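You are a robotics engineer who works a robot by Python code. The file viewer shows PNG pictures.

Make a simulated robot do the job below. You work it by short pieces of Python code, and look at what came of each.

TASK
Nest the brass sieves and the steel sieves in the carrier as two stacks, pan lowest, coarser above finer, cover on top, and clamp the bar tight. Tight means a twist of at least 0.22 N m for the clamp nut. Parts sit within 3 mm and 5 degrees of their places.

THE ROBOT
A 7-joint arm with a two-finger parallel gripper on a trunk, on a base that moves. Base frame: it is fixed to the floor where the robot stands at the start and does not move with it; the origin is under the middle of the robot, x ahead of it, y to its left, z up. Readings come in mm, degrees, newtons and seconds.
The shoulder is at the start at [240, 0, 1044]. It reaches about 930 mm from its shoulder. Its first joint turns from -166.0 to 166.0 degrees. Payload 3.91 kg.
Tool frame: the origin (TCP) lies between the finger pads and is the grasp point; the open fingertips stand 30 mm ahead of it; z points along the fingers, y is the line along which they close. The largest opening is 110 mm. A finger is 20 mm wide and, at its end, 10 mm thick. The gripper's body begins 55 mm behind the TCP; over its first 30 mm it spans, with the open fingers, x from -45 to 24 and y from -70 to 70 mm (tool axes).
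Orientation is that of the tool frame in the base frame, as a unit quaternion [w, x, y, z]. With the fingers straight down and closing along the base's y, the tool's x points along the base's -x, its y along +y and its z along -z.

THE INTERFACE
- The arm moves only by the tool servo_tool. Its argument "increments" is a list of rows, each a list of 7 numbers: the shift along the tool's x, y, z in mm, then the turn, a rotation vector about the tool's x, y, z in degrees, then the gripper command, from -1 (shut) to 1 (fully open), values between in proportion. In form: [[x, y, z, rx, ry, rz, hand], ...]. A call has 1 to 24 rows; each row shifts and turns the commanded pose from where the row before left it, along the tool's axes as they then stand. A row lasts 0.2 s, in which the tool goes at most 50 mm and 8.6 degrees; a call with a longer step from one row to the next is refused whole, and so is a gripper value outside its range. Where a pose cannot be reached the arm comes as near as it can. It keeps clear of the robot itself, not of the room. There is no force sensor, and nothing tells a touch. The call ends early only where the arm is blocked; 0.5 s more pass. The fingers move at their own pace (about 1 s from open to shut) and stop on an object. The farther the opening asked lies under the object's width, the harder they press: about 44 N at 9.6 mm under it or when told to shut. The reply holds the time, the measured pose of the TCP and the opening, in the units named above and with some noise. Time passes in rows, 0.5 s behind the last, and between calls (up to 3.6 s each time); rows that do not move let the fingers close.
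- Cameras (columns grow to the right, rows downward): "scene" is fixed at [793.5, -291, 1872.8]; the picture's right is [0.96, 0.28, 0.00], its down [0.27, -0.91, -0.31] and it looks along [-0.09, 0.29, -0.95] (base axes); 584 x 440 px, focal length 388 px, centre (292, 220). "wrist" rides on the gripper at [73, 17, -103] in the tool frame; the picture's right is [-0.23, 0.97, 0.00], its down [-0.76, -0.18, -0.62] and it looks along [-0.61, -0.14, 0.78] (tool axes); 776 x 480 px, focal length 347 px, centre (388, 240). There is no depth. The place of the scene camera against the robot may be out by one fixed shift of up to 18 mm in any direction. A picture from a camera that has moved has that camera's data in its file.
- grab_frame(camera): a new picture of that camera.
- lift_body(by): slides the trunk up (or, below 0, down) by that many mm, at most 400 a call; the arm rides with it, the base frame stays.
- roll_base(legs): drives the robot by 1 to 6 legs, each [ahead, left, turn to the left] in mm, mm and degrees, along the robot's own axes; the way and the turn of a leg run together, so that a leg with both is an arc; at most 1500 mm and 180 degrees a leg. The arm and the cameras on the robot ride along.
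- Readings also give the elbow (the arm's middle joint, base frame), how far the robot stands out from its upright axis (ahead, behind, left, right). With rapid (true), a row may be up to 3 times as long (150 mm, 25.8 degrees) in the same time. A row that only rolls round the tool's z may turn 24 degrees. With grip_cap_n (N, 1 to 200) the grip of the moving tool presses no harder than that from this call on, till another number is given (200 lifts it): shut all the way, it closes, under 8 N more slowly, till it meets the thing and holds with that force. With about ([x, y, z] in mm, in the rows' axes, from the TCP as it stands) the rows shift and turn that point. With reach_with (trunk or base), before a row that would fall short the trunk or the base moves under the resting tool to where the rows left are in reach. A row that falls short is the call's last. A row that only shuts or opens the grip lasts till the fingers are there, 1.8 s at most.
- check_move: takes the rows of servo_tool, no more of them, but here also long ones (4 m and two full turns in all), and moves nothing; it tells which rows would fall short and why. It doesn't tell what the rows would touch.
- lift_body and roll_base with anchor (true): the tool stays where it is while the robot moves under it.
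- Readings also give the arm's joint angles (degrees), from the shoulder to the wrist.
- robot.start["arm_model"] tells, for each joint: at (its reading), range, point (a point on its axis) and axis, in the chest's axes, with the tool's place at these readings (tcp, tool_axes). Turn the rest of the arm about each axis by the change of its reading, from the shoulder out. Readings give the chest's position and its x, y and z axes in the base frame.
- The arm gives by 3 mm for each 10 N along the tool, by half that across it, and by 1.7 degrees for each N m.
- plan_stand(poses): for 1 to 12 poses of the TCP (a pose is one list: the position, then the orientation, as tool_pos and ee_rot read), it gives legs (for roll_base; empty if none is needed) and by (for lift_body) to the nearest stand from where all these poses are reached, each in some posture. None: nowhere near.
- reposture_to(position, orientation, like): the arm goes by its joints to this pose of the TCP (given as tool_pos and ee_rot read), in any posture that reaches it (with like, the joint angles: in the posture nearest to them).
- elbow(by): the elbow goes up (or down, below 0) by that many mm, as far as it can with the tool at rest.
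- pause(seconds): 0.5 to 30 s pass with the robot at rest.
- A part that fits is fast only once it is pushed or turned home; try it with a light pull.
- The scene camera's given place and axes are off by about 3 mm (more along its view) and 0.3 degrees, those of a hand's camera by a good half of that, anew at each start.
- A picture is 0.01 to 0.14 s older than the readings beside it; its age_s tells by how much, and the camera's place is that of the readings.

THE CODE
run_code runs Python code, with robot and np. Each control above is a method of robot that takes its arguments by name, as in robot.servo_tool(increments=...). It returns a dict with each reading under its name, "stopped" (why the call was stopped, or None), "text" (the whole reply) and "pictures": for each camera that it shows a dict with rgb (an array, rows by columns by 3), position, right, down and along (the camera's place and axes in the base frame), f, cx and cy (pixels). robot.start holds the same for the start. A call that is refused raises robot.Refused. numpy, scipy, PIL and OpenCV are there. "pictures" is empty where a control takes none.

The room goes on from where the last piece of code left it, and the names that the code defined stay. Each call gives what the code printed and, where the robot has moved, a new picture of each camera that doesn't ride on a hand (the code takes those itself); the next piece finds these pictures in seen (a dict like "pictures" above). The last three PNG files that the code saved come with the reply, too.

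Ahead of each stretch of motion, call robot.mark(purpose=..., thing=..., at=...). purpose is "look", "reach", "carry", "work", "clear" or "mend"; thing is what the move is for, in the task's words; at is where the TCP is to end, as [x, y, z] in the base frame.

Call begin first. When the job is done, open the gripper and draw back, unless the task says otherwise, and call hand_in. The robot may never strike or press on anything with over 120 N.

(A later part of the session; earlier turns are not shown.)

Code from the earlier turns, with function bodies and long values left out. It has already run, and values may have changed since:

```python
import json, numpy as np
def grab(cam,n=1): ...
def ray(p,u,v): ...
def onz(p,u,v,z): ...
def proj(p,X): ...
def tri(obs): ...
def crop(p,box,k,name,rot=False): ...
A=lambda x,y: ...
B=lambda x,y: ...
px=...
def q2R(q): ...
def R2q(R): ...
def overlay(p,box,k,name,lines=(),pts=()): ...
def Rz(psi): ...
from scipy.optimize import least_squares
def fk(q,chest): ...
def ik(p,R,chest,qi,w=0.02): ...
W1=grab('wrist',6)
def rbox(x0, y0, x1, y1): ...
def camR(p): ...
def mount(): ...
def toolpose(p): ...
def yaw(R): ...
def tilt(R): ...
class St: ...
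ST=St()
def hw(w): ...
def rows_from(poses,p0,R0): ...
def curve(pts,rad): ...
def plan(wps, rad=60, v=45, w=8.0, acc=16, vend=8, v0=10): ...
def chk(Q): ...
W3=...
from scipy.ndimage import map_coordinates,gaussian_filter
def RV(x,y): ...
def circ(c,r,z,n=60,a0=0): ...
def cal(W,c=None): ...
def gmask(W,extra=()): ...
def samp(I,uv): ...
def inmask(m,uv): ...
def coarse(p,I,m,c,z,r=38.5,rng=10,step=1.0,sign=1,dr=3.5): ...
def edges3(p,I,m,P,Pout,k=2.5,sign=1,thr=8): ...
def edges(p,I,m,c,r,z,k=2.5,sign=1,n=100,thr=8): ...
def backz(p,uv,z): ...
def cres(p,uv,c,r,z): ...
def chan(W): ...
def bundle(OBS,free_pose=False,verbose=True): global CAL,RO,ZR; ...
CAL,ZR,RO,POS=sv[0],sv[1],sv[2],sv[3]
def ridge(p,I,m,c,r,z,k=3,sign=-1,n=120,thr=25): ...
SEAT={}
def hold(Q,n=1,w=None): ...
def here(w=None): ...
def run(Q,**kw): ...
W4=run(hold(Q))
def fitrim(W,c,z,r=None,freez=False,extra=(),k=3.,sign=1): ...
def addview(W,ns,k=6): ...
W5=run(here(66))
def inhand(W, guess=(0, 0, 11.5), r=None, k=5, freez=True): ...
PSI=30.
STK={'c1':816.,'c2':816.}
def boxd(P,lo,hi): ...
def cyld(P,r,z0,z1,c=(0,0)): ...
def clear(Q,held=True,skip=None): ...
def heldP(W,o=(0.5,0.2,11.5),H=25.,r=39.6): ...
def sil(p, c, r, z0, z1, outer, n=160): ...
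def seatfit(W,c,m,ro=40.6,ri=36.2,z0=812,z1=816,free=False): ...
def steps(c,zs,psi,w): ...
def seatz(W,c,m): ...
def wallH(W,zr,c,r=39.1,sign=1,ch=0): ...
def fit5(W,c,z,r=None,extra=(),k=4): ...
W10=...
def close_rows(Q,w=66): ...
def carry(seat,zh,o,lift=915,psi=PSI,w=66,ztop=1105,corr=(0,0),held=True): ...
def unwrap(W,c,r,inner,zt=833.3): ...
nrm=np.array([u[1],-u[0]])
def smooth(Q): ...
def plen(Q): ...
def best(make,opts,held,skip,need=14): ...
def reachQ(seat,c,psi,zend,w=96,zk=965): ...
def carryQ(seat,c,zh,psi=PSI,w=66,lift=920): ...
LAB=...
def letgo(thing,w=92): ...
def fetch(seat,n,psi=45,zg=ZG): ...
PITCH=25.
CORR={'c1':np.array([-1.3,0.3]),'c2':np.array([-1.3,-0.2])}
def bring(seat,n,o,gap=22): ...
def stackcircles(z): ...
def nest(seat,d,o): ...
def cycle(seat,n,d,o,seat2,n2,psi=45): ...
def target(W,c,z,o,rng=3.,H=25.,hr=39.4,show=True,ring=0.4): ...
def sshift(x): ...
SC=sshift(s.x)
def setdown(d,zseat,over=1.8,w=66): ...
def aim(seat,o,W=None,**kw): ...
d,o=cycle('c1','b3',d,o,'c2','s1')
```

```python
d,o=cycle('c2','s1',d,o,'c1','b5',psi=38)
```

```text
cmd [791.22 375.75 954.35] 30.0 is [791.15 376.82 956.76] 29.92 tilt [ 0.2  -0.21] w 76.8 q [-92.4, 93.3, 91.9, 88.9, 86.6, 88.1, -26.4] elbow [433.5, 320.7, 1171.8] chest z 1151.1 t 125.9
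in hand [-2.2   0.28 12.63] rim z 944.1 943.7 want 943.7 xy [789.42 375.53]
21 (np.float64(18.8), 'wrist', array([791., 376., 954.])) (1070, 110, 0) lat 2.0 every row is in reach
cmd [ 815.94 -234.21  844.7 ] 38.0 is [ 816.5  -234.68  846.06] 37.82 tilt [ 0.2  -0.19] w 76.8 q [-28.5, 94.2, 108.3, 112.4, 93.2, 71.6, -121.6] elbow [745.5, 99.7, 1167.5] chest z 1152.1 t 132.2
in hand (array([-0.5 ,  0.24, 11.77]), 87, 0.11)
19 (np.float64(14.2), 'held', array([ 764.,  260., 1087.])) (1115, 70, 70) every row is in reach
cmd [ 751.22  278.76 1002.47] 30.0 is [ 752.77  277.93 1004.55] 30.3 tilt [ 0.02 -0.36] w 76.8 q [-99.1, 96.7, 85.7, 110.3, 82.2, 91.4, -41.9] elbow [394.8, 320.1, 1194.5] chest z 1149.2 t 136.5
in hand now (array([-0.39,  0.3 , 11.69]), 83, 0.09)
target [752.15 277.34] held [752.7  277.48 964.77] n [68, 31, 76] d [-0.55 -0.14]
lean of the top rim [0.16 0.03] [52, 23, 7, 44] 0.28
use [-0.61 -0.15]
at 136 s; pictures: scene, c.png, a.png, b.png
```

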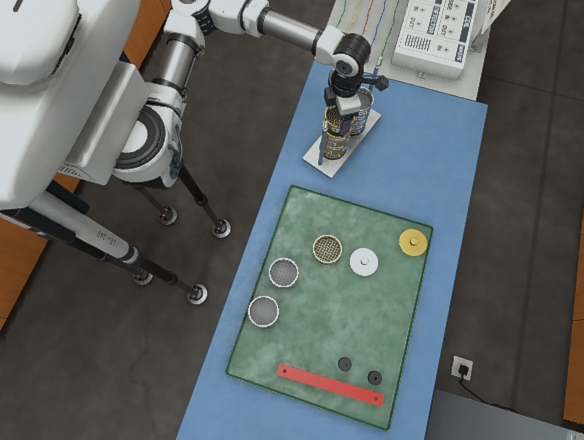

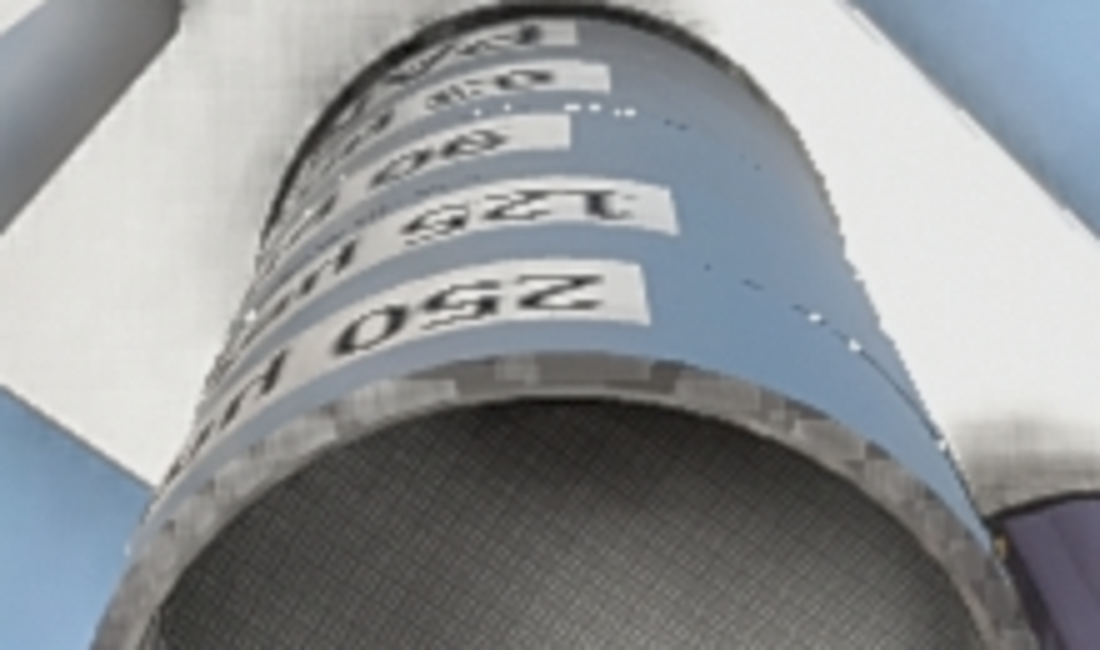

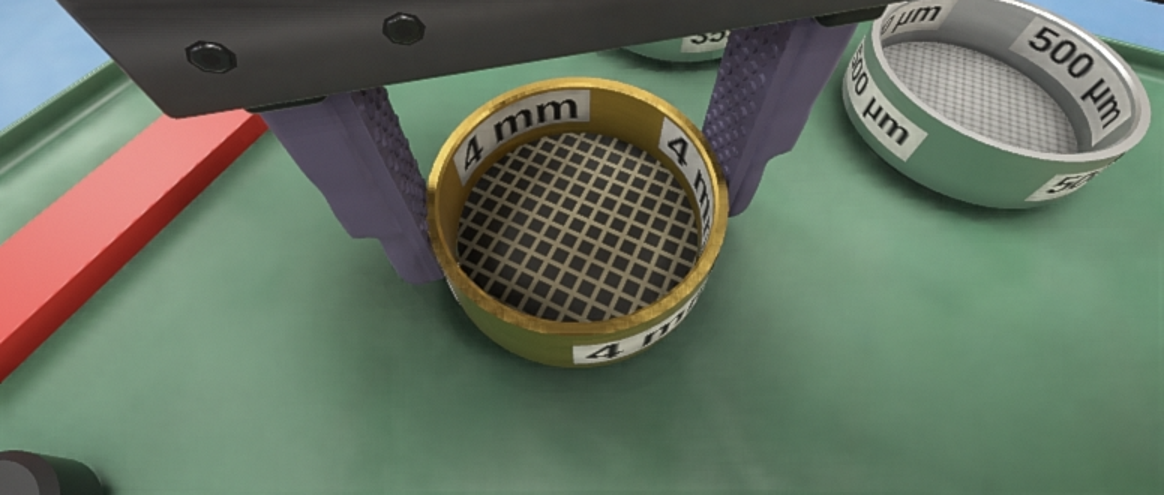

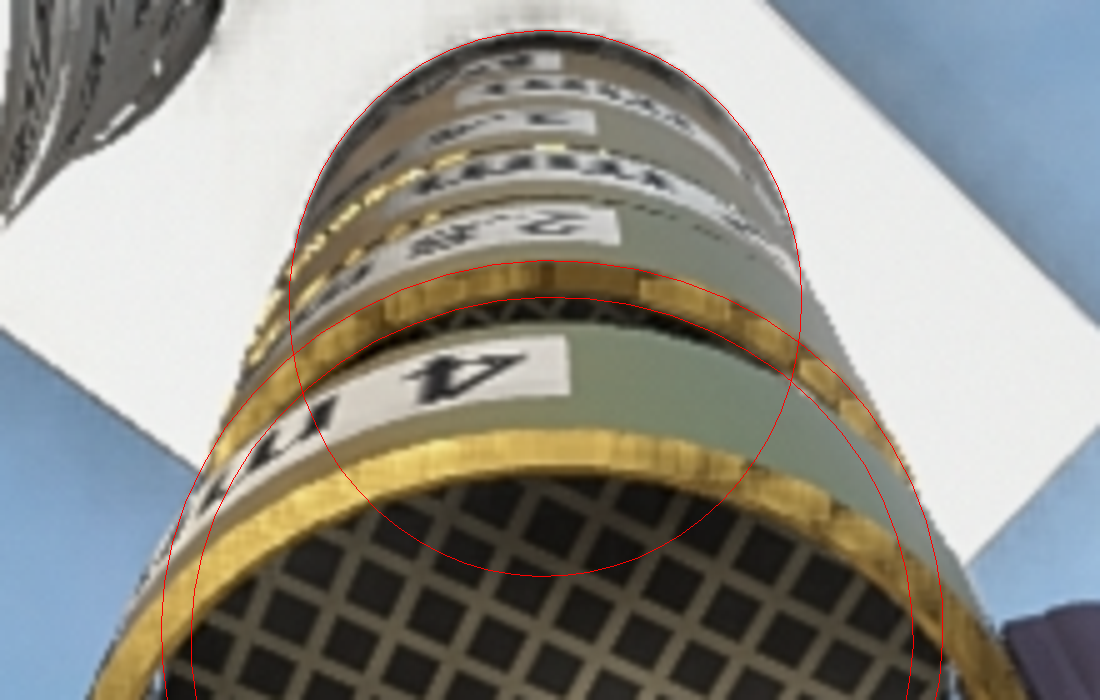

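```python
d,o=cycle('c1','b5',d,o,'c2','s4',psi=30)
```

```text
cmd [750.6  278.61 978.67] 30.0 is [750.05 278.69 981.23] 30.26 tilt [-0.03 -0.31] w 76.8 q [-99.2, 95.2, 88.2, 111.0, 84.5, 89.6, -42.1] elbow [394.3, 322.2, 1181.6] chest z 1149.2 t 137.9
in hand [-0.39  0.29 11.7 ] rim z 969.5 968.6 want 968.7 xy [749.93 278.24]
19 (np.float64(18.3), 'f2', array([ 791.,  162., 1062.])) (1070, 60, 70) lat 2.1 every row is in reach
cmd [ 697.79 -242.66  844.7 ] 30.0 is [ 697.56 -243.52  845.41] 29.92 tilt [ 0.06 -0.22] w 75.7 q [-26.6, 97.5, 111.4, 130.9, 98.7, 69.0, -134.6] elbow [747.0, 94.0, 1184.4] chest z 1149.7 t 143.8
in hand (array([-0.64,  0.23, 11.68]), 85, 0.1)
20 (np.float64(19.1), 'f2', array([ 787.,  168., 1063.])) (1085, 120, 35) every row is in reach
cmd [ 788.84  375.02 1002.38] 30.0 is [ 789.74  374.62 1006.59] 29.98 tilt [ 0.02 -0.25] w 75.7 q [-92.7, 98.8, 90.4, 88.7, 81.2, 89.6, -26.0] elbow [432.3, 316.4, 1207.8] chest z 1150.9 t 148.3
in hand now (array([-0.54,  0.29, 11.56]), 71, 0.13)
target [789.93 373.81] held [789.47 374.11 966.9 ] n [74, 45, 75] d [ 0.47 -0.31]
lean of the top rim [1.01 0.64] [52, 21, 5, 33] 0.16
use [ 0.17 -0.49]
at 148 s; pictures: scene, c.png, a.png, b.png
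```

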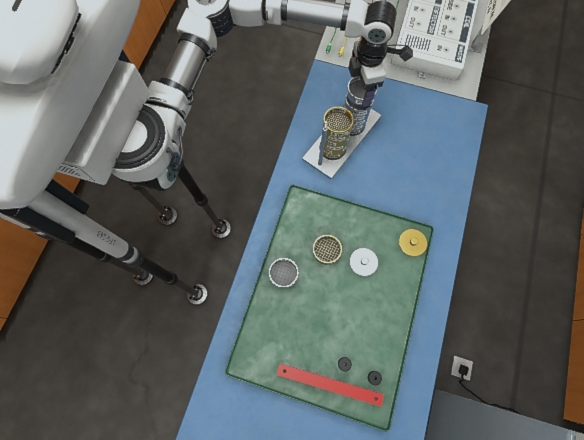

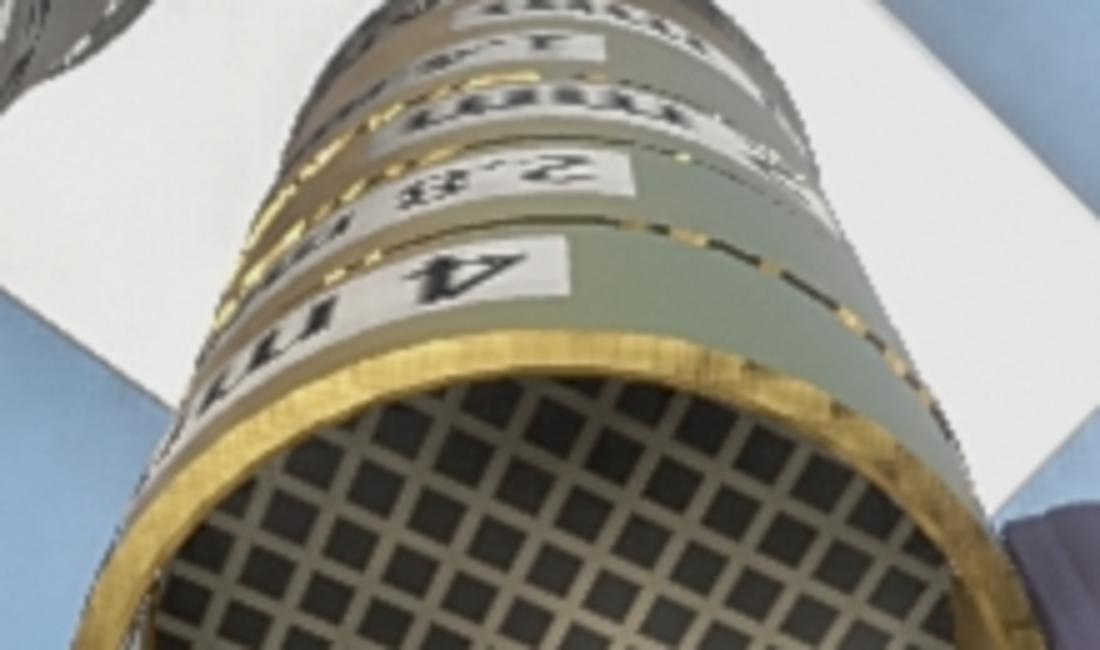

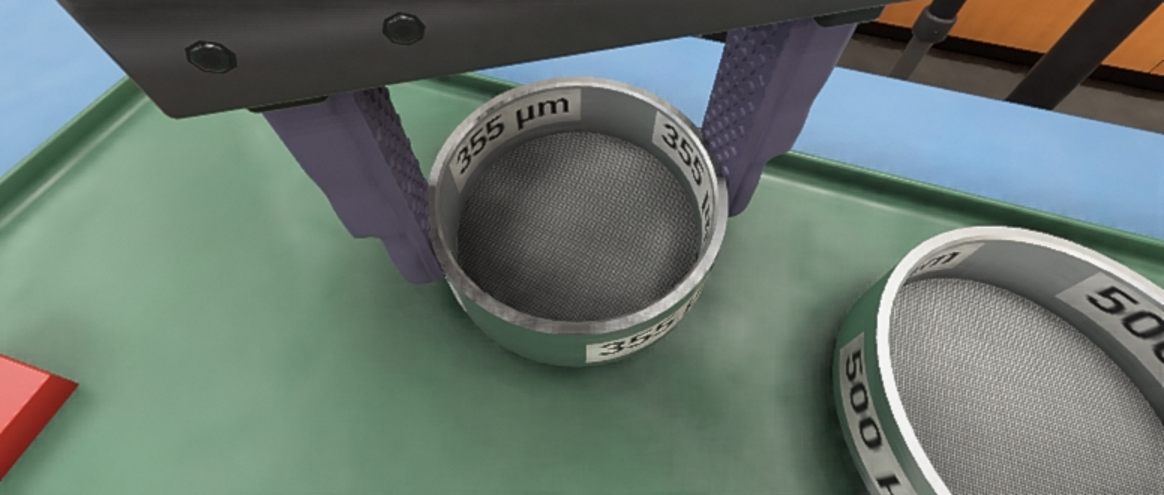

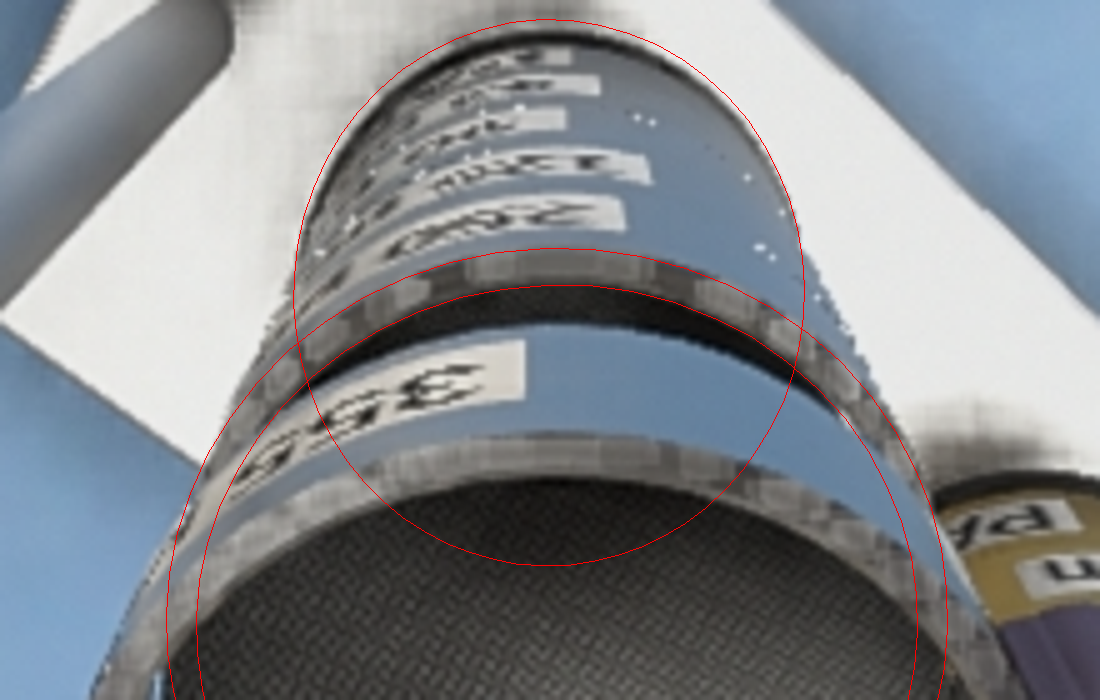

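```python
print(ST.r['tool_pos'],ST.t,ST.p)
def zoff(): return (ST.t[2]+ST.r['tool_pos'][2])/2-ST.p[2]
def nest(seat,d,o,pitch=None):
    pitch=PITCH if pitch is None else pitch
    zs=STK[seat]+pitch+o[2]-0.8*zoff();print('z offset',zoff())
    W=setdown(d,zs);t,Rt=toolpose(W);o2=inhand(W,o,k=2.5)[0]
    zr=(t[2]+ST.r['tool_pos'][2])/2-o2[2]
    print('in hand',o2,'rim z',round(t[2]-o2[2],1),round(ST.r['tool_pos'][2]-o2[2],1),'want',STK[seat]+pitch,'xy',(t+Rt@o2)[:2])
    G=dict(W);G['rgb']=255*(W['rgb']/255)**0.8
    crop(G,(280,20,500,170),5,'c.png');return zr
d,o=cycle('c2','s4',d,o,'c1','b4',psi=35)
```

```text
[789.3, 377.6, 1004.5] [ 789.74  374.62 1006.59] [ 788.84  375.02 1002.38]
z offset 3.1597584948151507
cmd [788.1  373.94 976.06] 30.0 is [788.89 374.15 980.19] 29.98 tilt [ 0.09 -0.38] w 75.7 q [-92.8, 97.1, 92.2, 89.5, 82.9, 87.6, -26.5] elbow [430.4, 318.0, 1194.9] chest z 1151.1 t 149.7
in hand [-0.58  0.25 11.62] rim z 968.6 968.6 want 968.7 xy [788.59 373.67]
17 (np.float64(25.0), 'body', array([788., 374., 988.])) (1070, 110, 0) lat 1.7 every row is in reach
cmd [815.49 -35.38 844.7 ] 35.0 is [817.07 -36.64 846.04] 35.11 tilt [ 0.15 -0.24] w 76.7 q [-59.0, 94.0, 108.5, 120.9, 96.4, 72.1, -97.5] elbow [629.9, 252.9, 1165.0] chest z 1151.1 t 155.0
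in hand (array([-1.59,  0.26, 13.05]), 81, 0.07)
15 (np.float64(14.5), 'held', array([ 769.,  256., 1083.])) (1100, 70, 70) every row is in reach
cmd [ 752.15  279.32 1028.75] 30.0 is [ 752.72  279.32 1030.47] 30.08 tilt [ 0.09 -0.16] w 76.7 q [-99.3, 101.5, 85.5, 109.4, 77.7, 90.2, -40.8] elbow [390.3, 312.1, 1224.8] chest z 1150.7 t 158.4
in hand now (array([-1.52,  0.3 , 13.  ]), 77, 0.07)
target [752.19 278.48] held [751.58 278.36 989.42] n [75, 49, 76] d [0.61 0.12]
lean of the top rim [-0.31  1.29] [51, 27, 17, 42] 0.33
use [0.61 0.12]
at 158 s; pictures: scene, c.png, a.png, b.png
```

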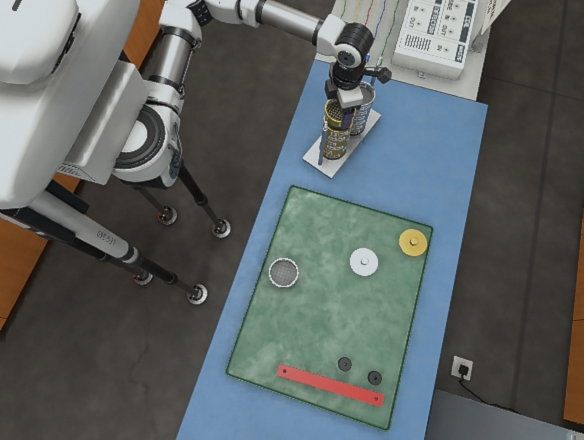

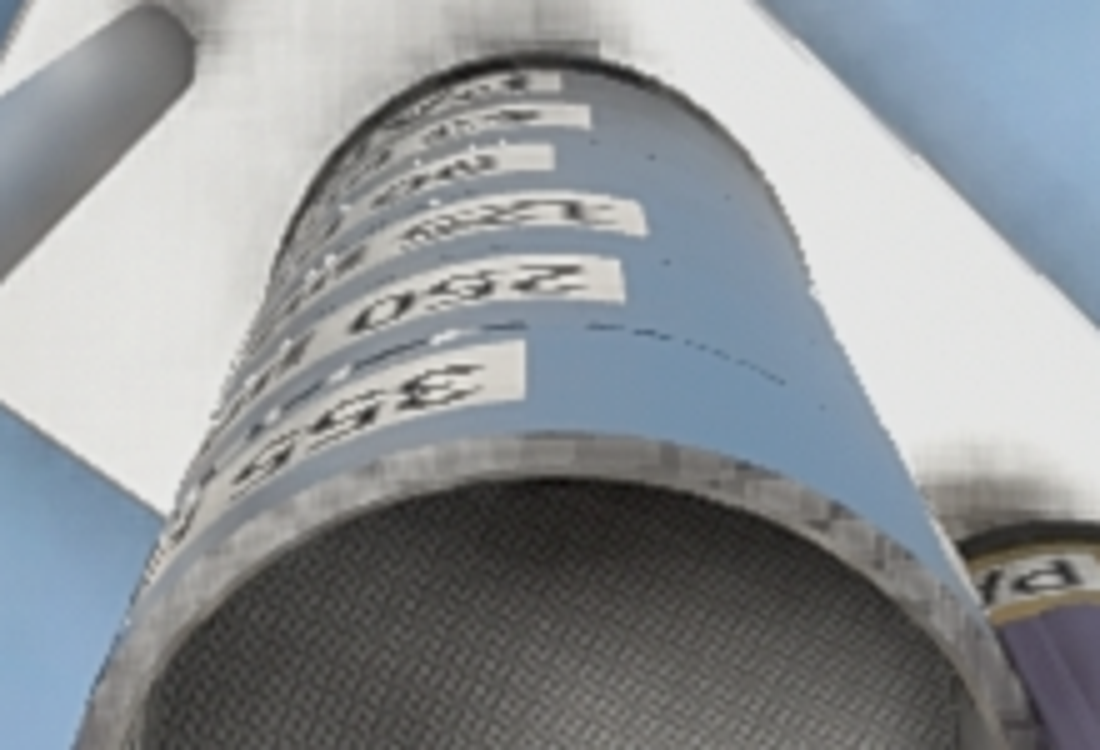

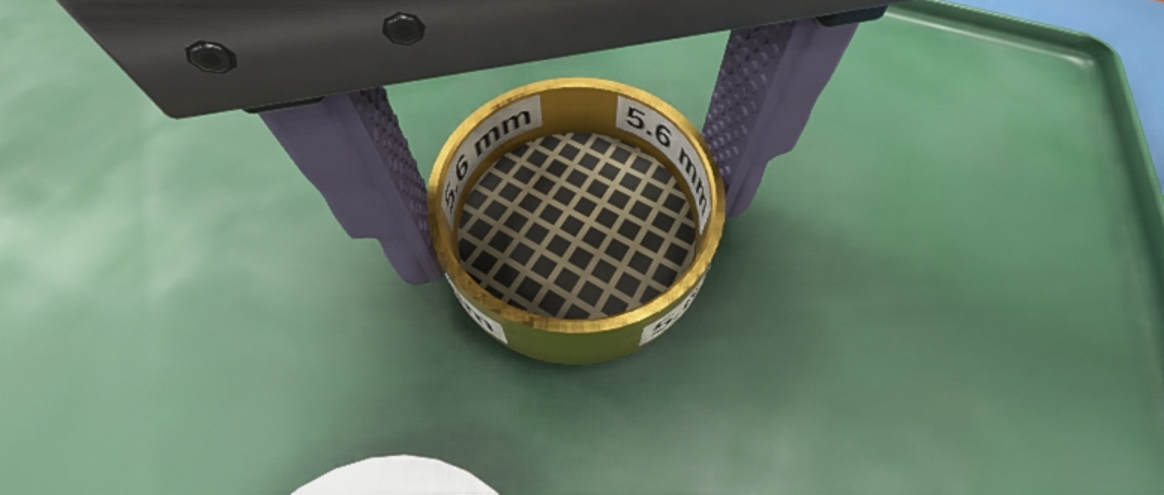

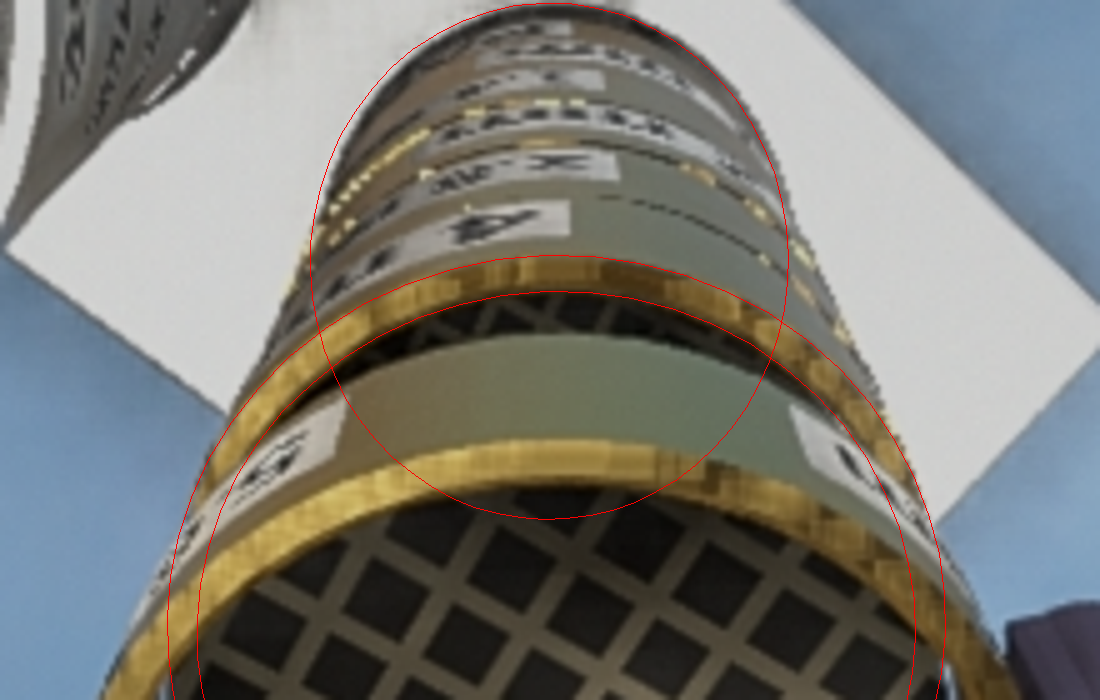

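```python
def reachQ(seat,c,psi,zend,w=96,zk=965):
    c0=ST.p[:2].copy();d=(c-c0)/np.linalg.norm(c-c0)
    def mk(zt,L,side):
        via=c0+d*L+side*nrm
        return plan([(*c0,zt,ST.psi,94 if w>90 else w),(*via,zt+5,ST.psi,w),(*c,zk,psi,w),(*c,zend,psi,w)],rad=[45,70,45],v=48,vend=5,acc=14)
    return best(mk,[(zt,L,s) for zt in (1085,1100,1115) for L in ((60,110) if seat=='c1' else (110,190)) for s in (0,35,70)],False,seat)
ST.lean=np.array([0.2,0.9]);d=d-[0.1,0.3]
d,o=cycle('c1','b4',d,o,'c2','s2',psi=30)
```

```text
z offset 1.7361310878532095
cmd [ 752.45  278.24 1003.56] 30.0 is [ 752.97  277.22 1007.45] 30.16 tilt [ 0.2  -0.22] w 76.7 q [-99.0, 100.0, 87.9, 110.2, 80.0, 88.4, -41.5] elbow [392.8, 314.6, 1215.3] chest z 1150.7 t 159.8
in hand [-1.53  0.3  13.  ] rim z 994.4 993.2 want 993.7 xy [751.85 276.24]
17 (np.float64(19.2), 'f2', array([ 790.,  165., 1080.])) (1085, 110, 70) lat 1.7 every row is in reach
cmd [ 719.1  -130.99  844.7 ] 30.0 is [ 719.27 -131.92  847.61] 30.16 tilt [ 0.01 -0.39] w 75.9 q [-46.8, 100.3, 113.4, 136.3, 100.2, 66.4, -119.7] elbow [679.3, 199.4, 1201.4] chest z 1150.5 t 165.1
in hand (array([-0.53,  0.23, 13.01]), 94, 0.14)
18 (np.float64(19.4), 'f2', array([ 787.,  170., 1056.])) (1085, 120, 35) every row is in reach
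cmd [ 788.75  374.96 1028.71] 30.0 is [ 789.95  374.4  1031.73] 30.2 tilt [-0.06 -0.32] w 75.9 q [-92.7, 102.1, 90.1, 88.0, 77.8, 90.0, -25.6] elbow [429.7, 309.9, 1227.9] chest z 1150.7 t 169.1
in hand now (array([-0.44,  0.28, 12.94]), 67, 0.12)
target [790.22 373.19] held [789.84 373.89 990.72] n [74, 44, 75] d [ 0.38 -0.69]
lean of the top rim [ 0.49 -0.56] [52, 23, 9, 28] 0.21
use [ 0.18 -0.47]
at 169 s; pictures: scene, c.png, a.png, b.png
```

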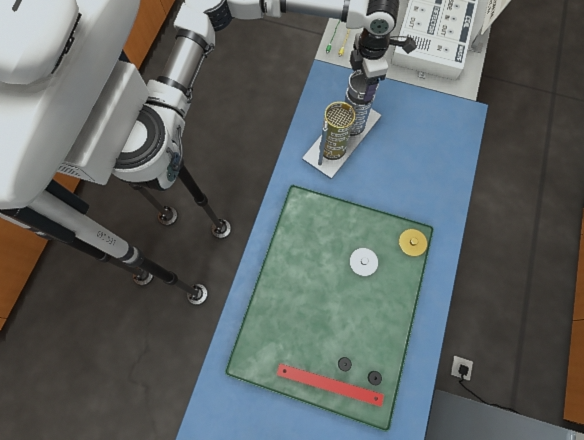

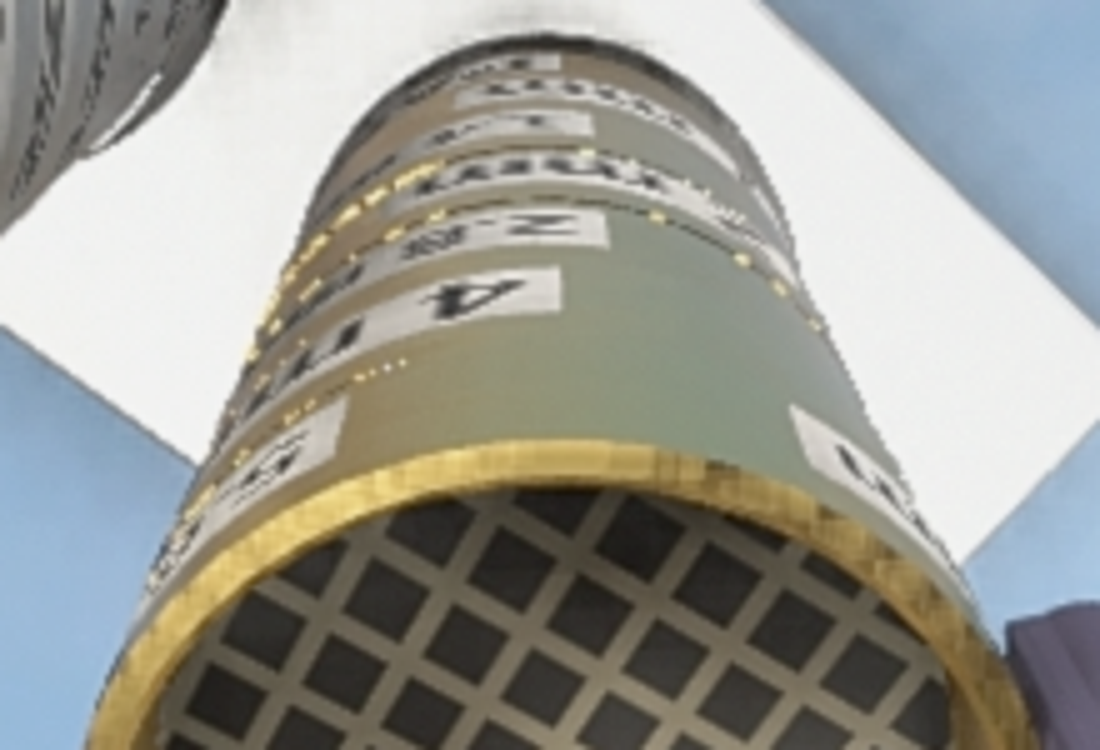

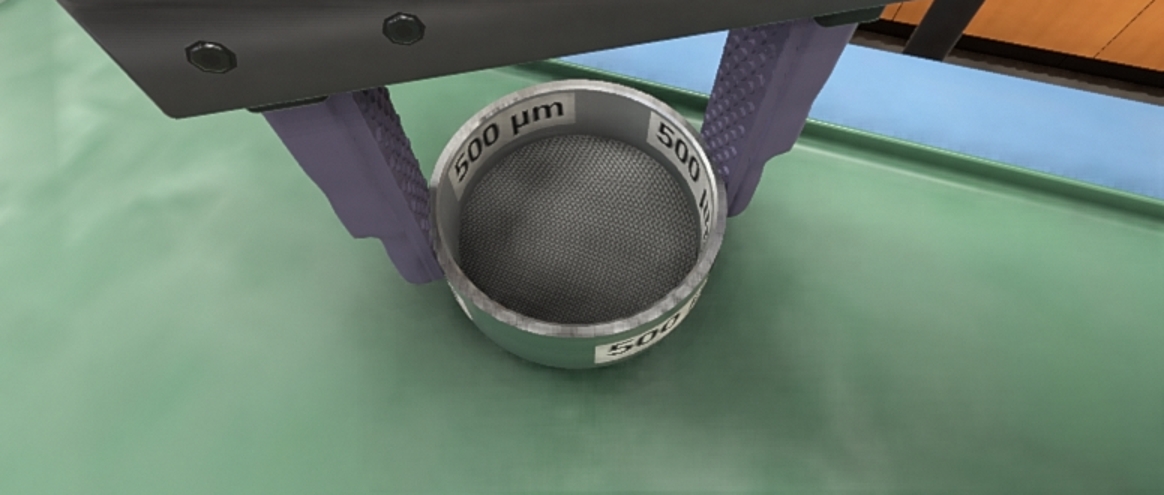

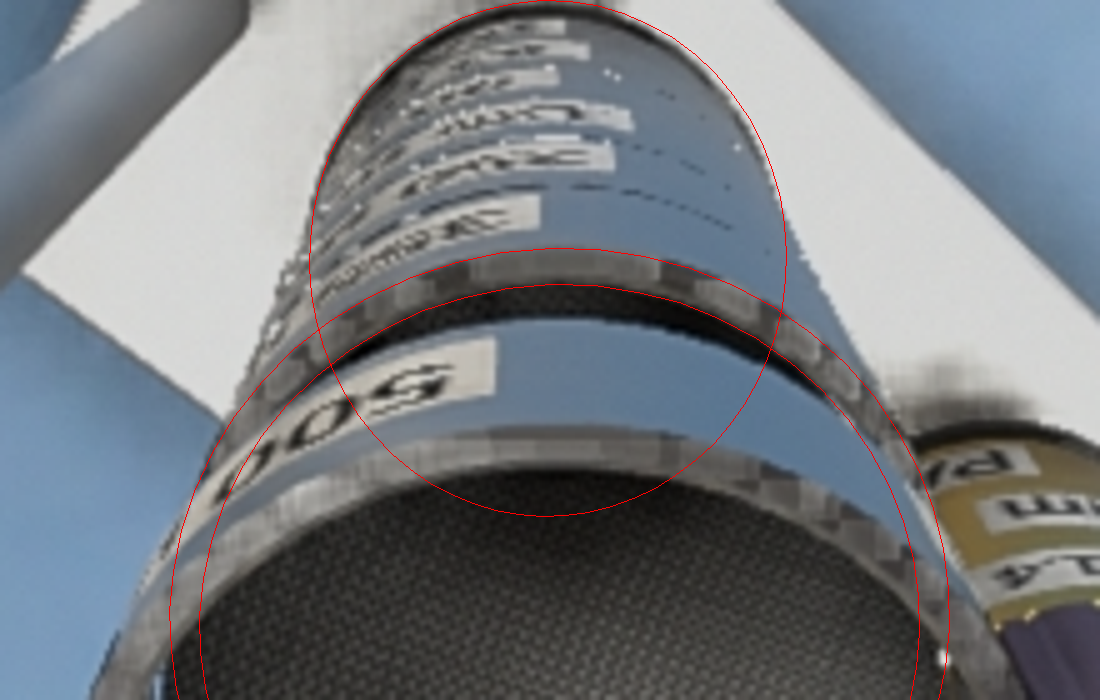

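```python
def fitc(views,c,r,z,k=6,sign=1,freer=True,ch=0,sel=None):
    x=np.r_[c,r,z]
    for it in range(5):
        es=[]
        for W in views:
            p=cal(W);I=gaussian_filter(W['rgb'][...,ch].astype(float),0.6)
            e=edges(p,I,gmask(W),x[:2],x[2],x[3],k=k if it<3 else 2,sign=sign,n=120)
            if len(e): es.append((p,e))
        s=least_squares(lambda y:np.concatenate([cres(p,e,y[:2],y[2],y[3]) for p,e in es]+[[(y[2]-r)*(0.01 if freer else 100)]]),x,loss='cauchy',f_scale=.4);x=s.x
    return x,[len(e) for p,e in es],round(float(np.median(np.abs(s.fun))),2)
cs=onz(SC,*px['scov'],810);cb=onz(SC,*px['bcov'],810);print(cs,cb)
xs=fitc([W1,W3,W5,W10],cs[:2],39.1,810,freer=False);print(xs)
xb=fitc([W10],cb[:2],39.1,810,freer=False);print(xb)
print('knob top',tri([(cal(W3),*RV(1023,917)),(cal(W10),*RV(935,433)),(cal(W4),233/2-.5,82/2-.5),(cal(W1),*RV(760+618/3.5,320+360/3.5))]))
c=xs[0][:2]
L=[(circ(c,39.1,xs[0][3]),'red'),(circ(c,39.1,xs[0][3]-3),'yellow'),(circ(c,10,xs[0][3]),'red'),(circ(c,10,xs[0][3]+16),'cyan')]
overlay(cal(W10),(260,190,380,300),9,'a.png',L)
overlay(cal(W5),(0,0,280,160),5,'b.png',L)
```

```text
[922.35 -36.26 810.  ] [1042.93   56.51  810.  ]
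(array([922.21, -36.45,  39.1 , 811.01]), [120, 67, 68, 44], 0.16)
(array([1041.24,   55.13,   39.1 ,  811.76]), [54], 0.08)
knob top (array([923.05, -37.24, 825.83]), [array([-2.4,  0.2]), array([ 0.7, -1. ]), array([3.9, 3.3]), array([0.2, 0.4])])
at 169 s; pictures: a.png, b.png
```

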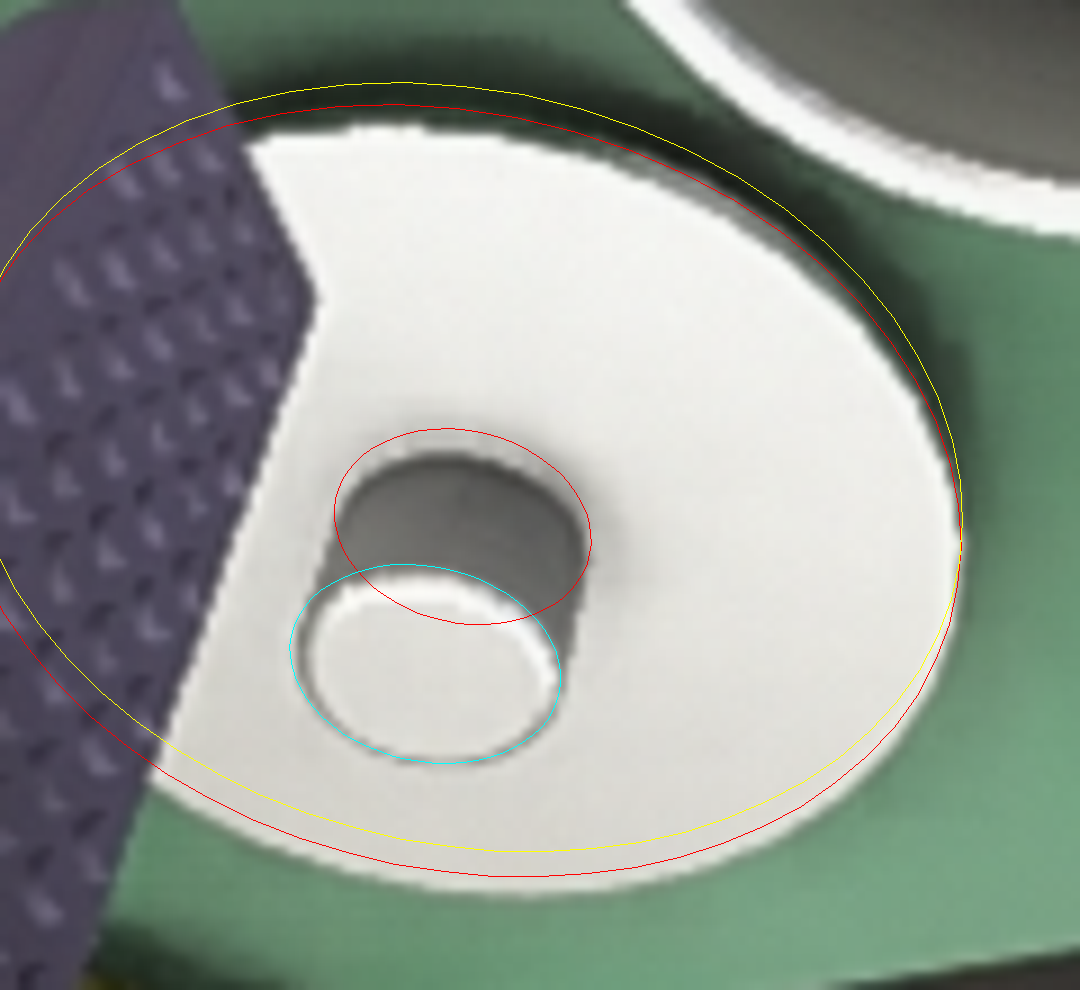

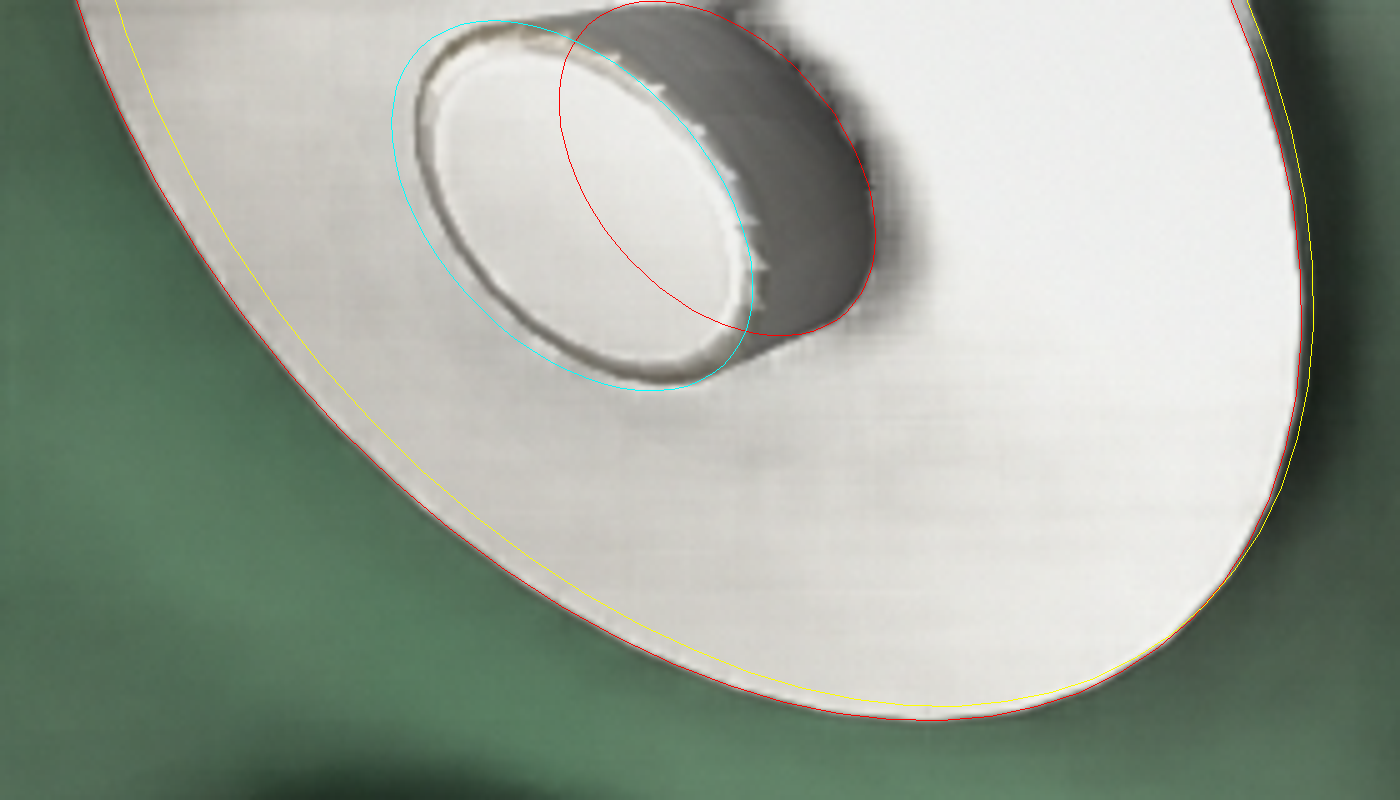

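```python
zr=nest('c2',d,o);assert abs(zr-STK['c2']-PITCH)<1.8
STK['c2']+=PITCH;letgo(LAB['s2'])
POS['bcov']=np.array([1042.3,56.0]);POS['scov']=np.array([922.2,-36.6]);LAB['bcov']='brass cover';LAB['scov']='steel cover'
def reachQ2(seat,c,psi,zend,w0,w,zk=965,zts=(1085,1100,1115)):
    c0=ST.p[:2].copy();d=(c-c0)/np.linalg.norm(c-c0)
    def mk(zt,L,side):
        via=c0+d*L+side*nrm
        return plan([(*c0,zt,ST.psi,w0),(*via,zt+5,ST.psi,w0),(*c,zk,psi,w),(*c,zend,psi,w)],rad=[45,70,45],v=48,vend=5,acc=14)
    return best(mk,[(zt,L,s) for zt in zts for L in ((60,110) if seat=='c1' else (110,190)) for s in (0,35)],False,seat)
c=POS['bcov'];robot.mark(purpose='reach',thing='brass cover',at=[float(c[0]),float(c[1]),844])
Q,cl,op=reachQ2('c2',c,PSI,880,92,40);print(len(Q),cl,op,chk(Q));assert cl[0]>12
W=Wc=run(hold(Q))
x=fitc([W],c,39.1,811.3,freer=False);print(x)
overlay(cal(W),(0,0,776,330),2,'a.png',[(circ(x[0][:2],39.1,x[0][3]),'red'),(circ(x[0][:2],9.7,x[0][3]+15),'red')])
```

```text
z offset 1.8049861024583151
cmd [ 788.93  374.49 1003.47] 30.0 is [ 788.53  374.43 1006.65] 30.08 tilt [ 0.09 -0.33] w 75.9 q [-92.8, 100.5, 91.8, 89.0, 79.4, 88.1, -26.1] elbow [432.0, 314.2, 1214.8] chest z 1150.8 t 170.6
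in hand [-0.45  0.27 12.97] rim z 993.7 993.2 want 993.7 xy [788.35 373.99]
16 (np.float64(27.1), 'body', array([ 789.,  374., 1003.])) (1085, 110, 0) every row is in reach
cmd [1042.3   56.   880. ] 30.0 is [1043.4    55.4   882.98] 30.04 tilt [ 0.16 -0.21] w 40.3 q [-41.2, 91.6, 102.8, 66.4, 83.4, 78.8, -54.4] elbow [707.0, 170.4, 1155.6] chest z 1150.7 t 175.0
(array([1039.97,   55.26,   39.1 ,  811.05]), [83], 0.1)
at 175 s; pictures: scene, c.png, a.png
```

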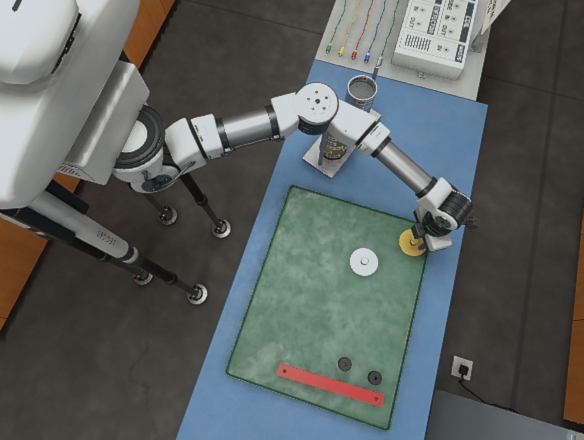

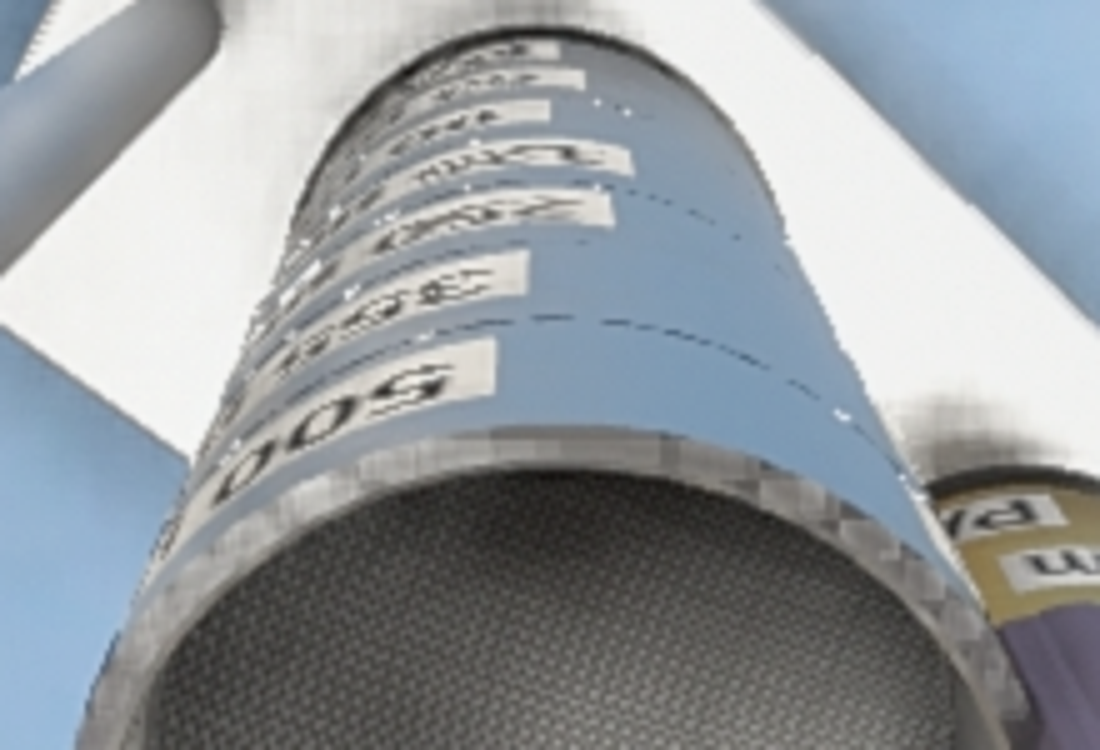

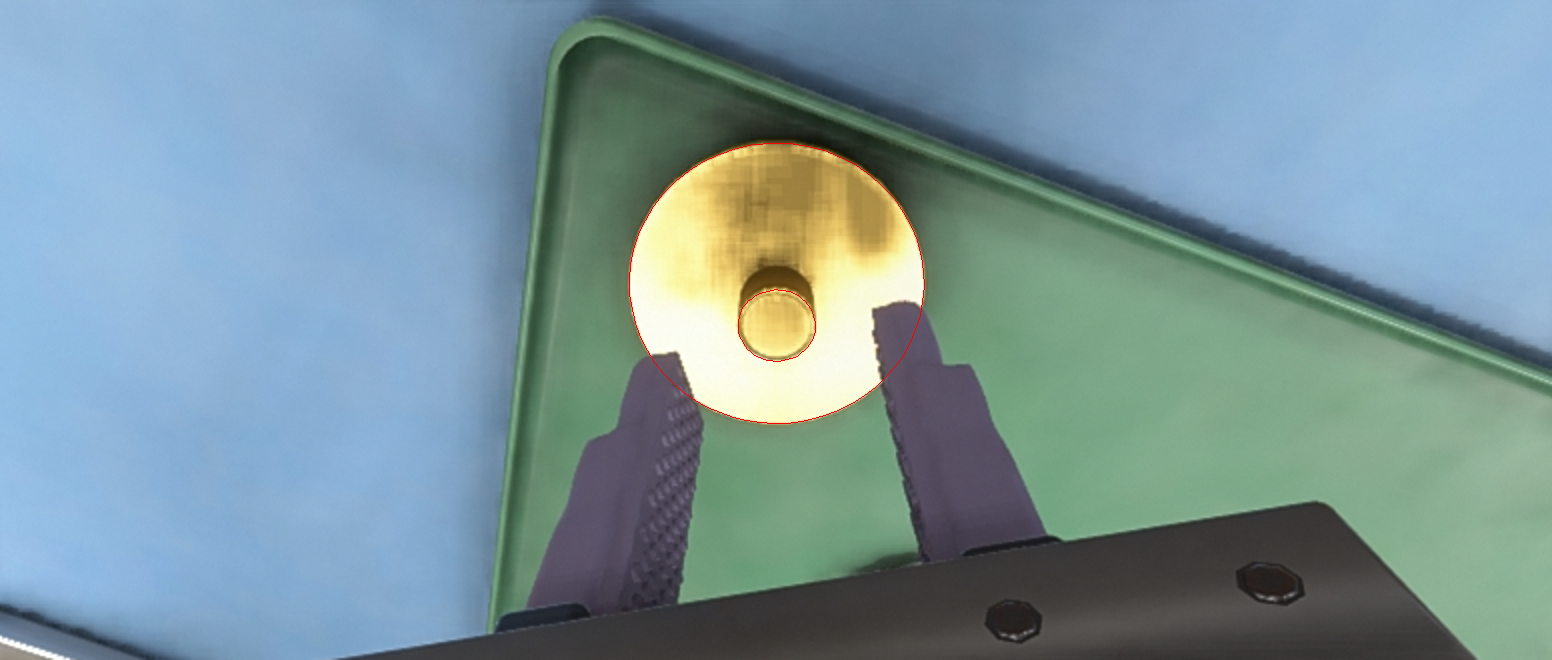

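```python
def grabknob(W,x):
    t,Rt=toolpose(W);c=ST.p[:2]+x[:2]-t[:2]-(Rt@[0,0.25,32.3])[:2];z=ST.p[2]-(t[2]-x[3]-32.4)
    Q=plan([(*c,z+15,ST.psi,40),(*c,z,ST.psi,40)],rad=10,vend=4,acc=10)
    W=run(hold(hold(Q),1,6));o=inhand(W,(0,0.25,32.4),r=39.1);print(o)
    crop(W,(150,0,630,300),2.5,'a.png');return o[0]
o=grabknob(W,x[0])
```

```text
cmd [1038.62   55.98  840.47] 30.0 is [1039.25   53.88  843.39] 29.95 tilt [ 0.15 -0.37] w 18.7 q [-41.3, 88.7, 104.8, 66.4, 85.3, 75.7, -54.8] elbow [702.8, 171.9, 1132.4] chest z 1150.7 t 176.9
(array([ 1.39,  0.26, 32.35]), 97, 0.11)
at 177 s; pictures: scene, a.png
```

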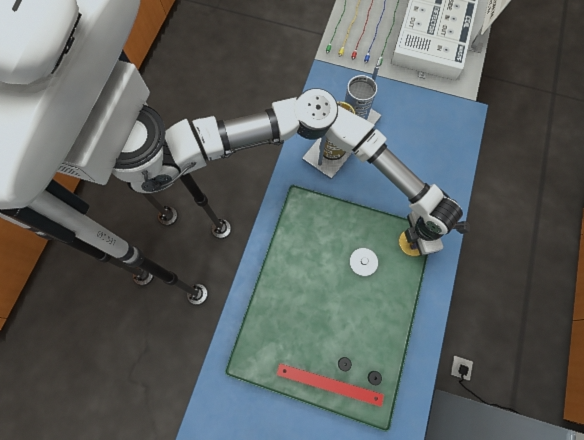

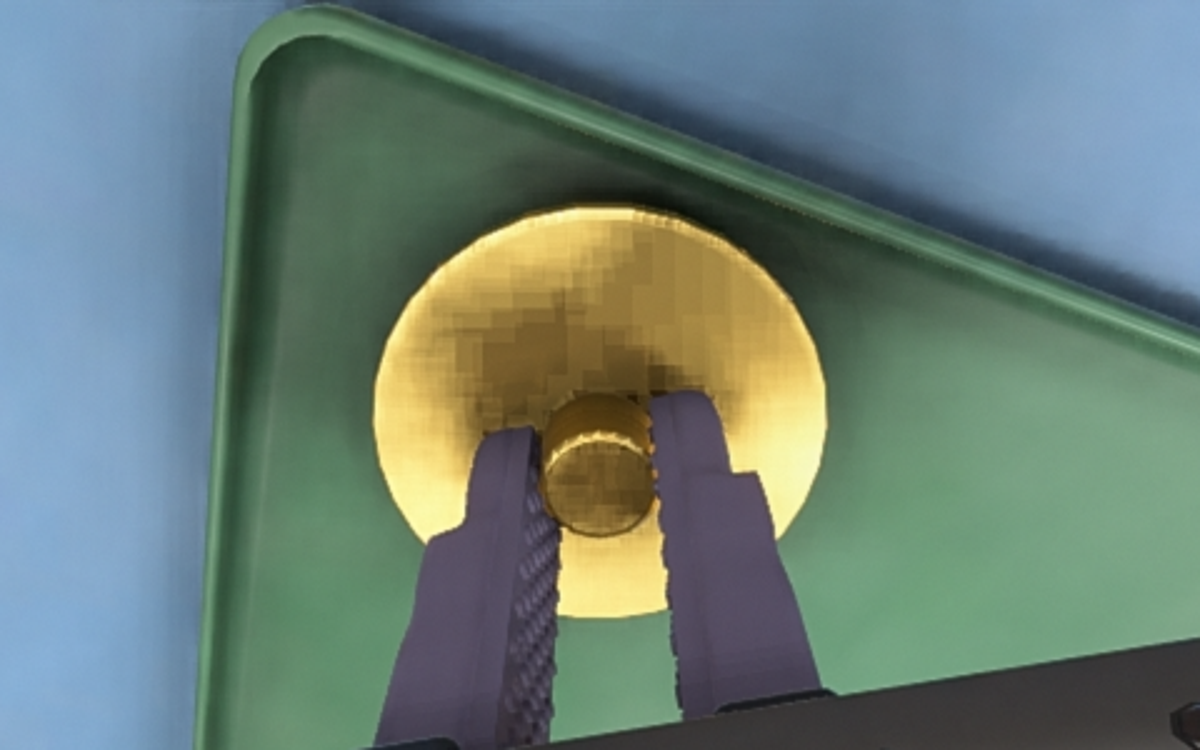

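```python
def bringcov(seat,n,o,gap=24):
    zs=STK[seat]+3+o[2];c=SEAT[seat]-(Rz(PSI)@[o[0],o[1],0])[:2]+CORR[seat]
    robot.mark(purpose='carry',thing=LAB[n],at=[float(c[0]),float(c[1]),float(zs)])
    c0=ST.p[:2].copy();dd=(c0-c)/np.linalg.norm(c-c0)
    def mk(zt,L,side):
        via=c+dd*L+side*nrm
        return plan([(*c0,900,ST.psi,6),(*via,zt+5,PSI,6),(*c,zt,PSI,6),(*c,zs+gap-2,PSI,6)],rad=[40,80,40],v=48,vend=5,acc=14)
    Q,cl,op=best(mk,[(zt,L,s) for zt in (1085,1100,1115) for L in (90,130) for s in (0,35)],True,None,need=13)
    ck=chk(Q);print(len(Q),cl,op,ck);assert cl[0]>11 and 'every' in ck
    return run(hold(Q))
def aimcov(seat,o):
    W=ST.W;o2=inhand(W,o,r=39.1,k=3);print('in hand now',o2)
    t,Rt=toolpose(W);print(fit5(W,(t+Rt@o)[:2],t[2]-o[2],r=39.1))
    return aim(seat,o,H=3.)
W=bringcov('c1','bcov',o);d=aimcov('c1',o)
crop(W,(0,0,776,330),2,'a.png')
```

```text
14 (np.float64(15.3), 'held', array([ 750.,  278., 1051.])) (1085, 90, 0) every row is in reach
cmd [ 749.57  277.83 1051.05] 30.0 is [ 749.88  275.13 1055.27] 30.09 tilt [-0.01 -0.19] w 18.7 q [-99.9, 105.4, 84.9, 109.3, 73.8, 89.4, -40.2] elbow [388.9, 308.1, 1249.3] chest z 1152.5 t 180.0
in hand now (array([ 1.14,  0.18, 32.69]), 92, 0.22)
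(array([ 750.94,  275.49, 1022.11,   -1.01,    0.44]), 113, 0.15)
target [752.6  276.89] held [ 751.33  275.59 1016.93] n [76, 55, 73] d [1.27 1.3 ]
lean of the top rim [ 1.6 -0. ] [50, 26, 13, 43] 0.3
use [1.27 1.3 ]
at 180 s; pictures: scene, b.png, a.png
```

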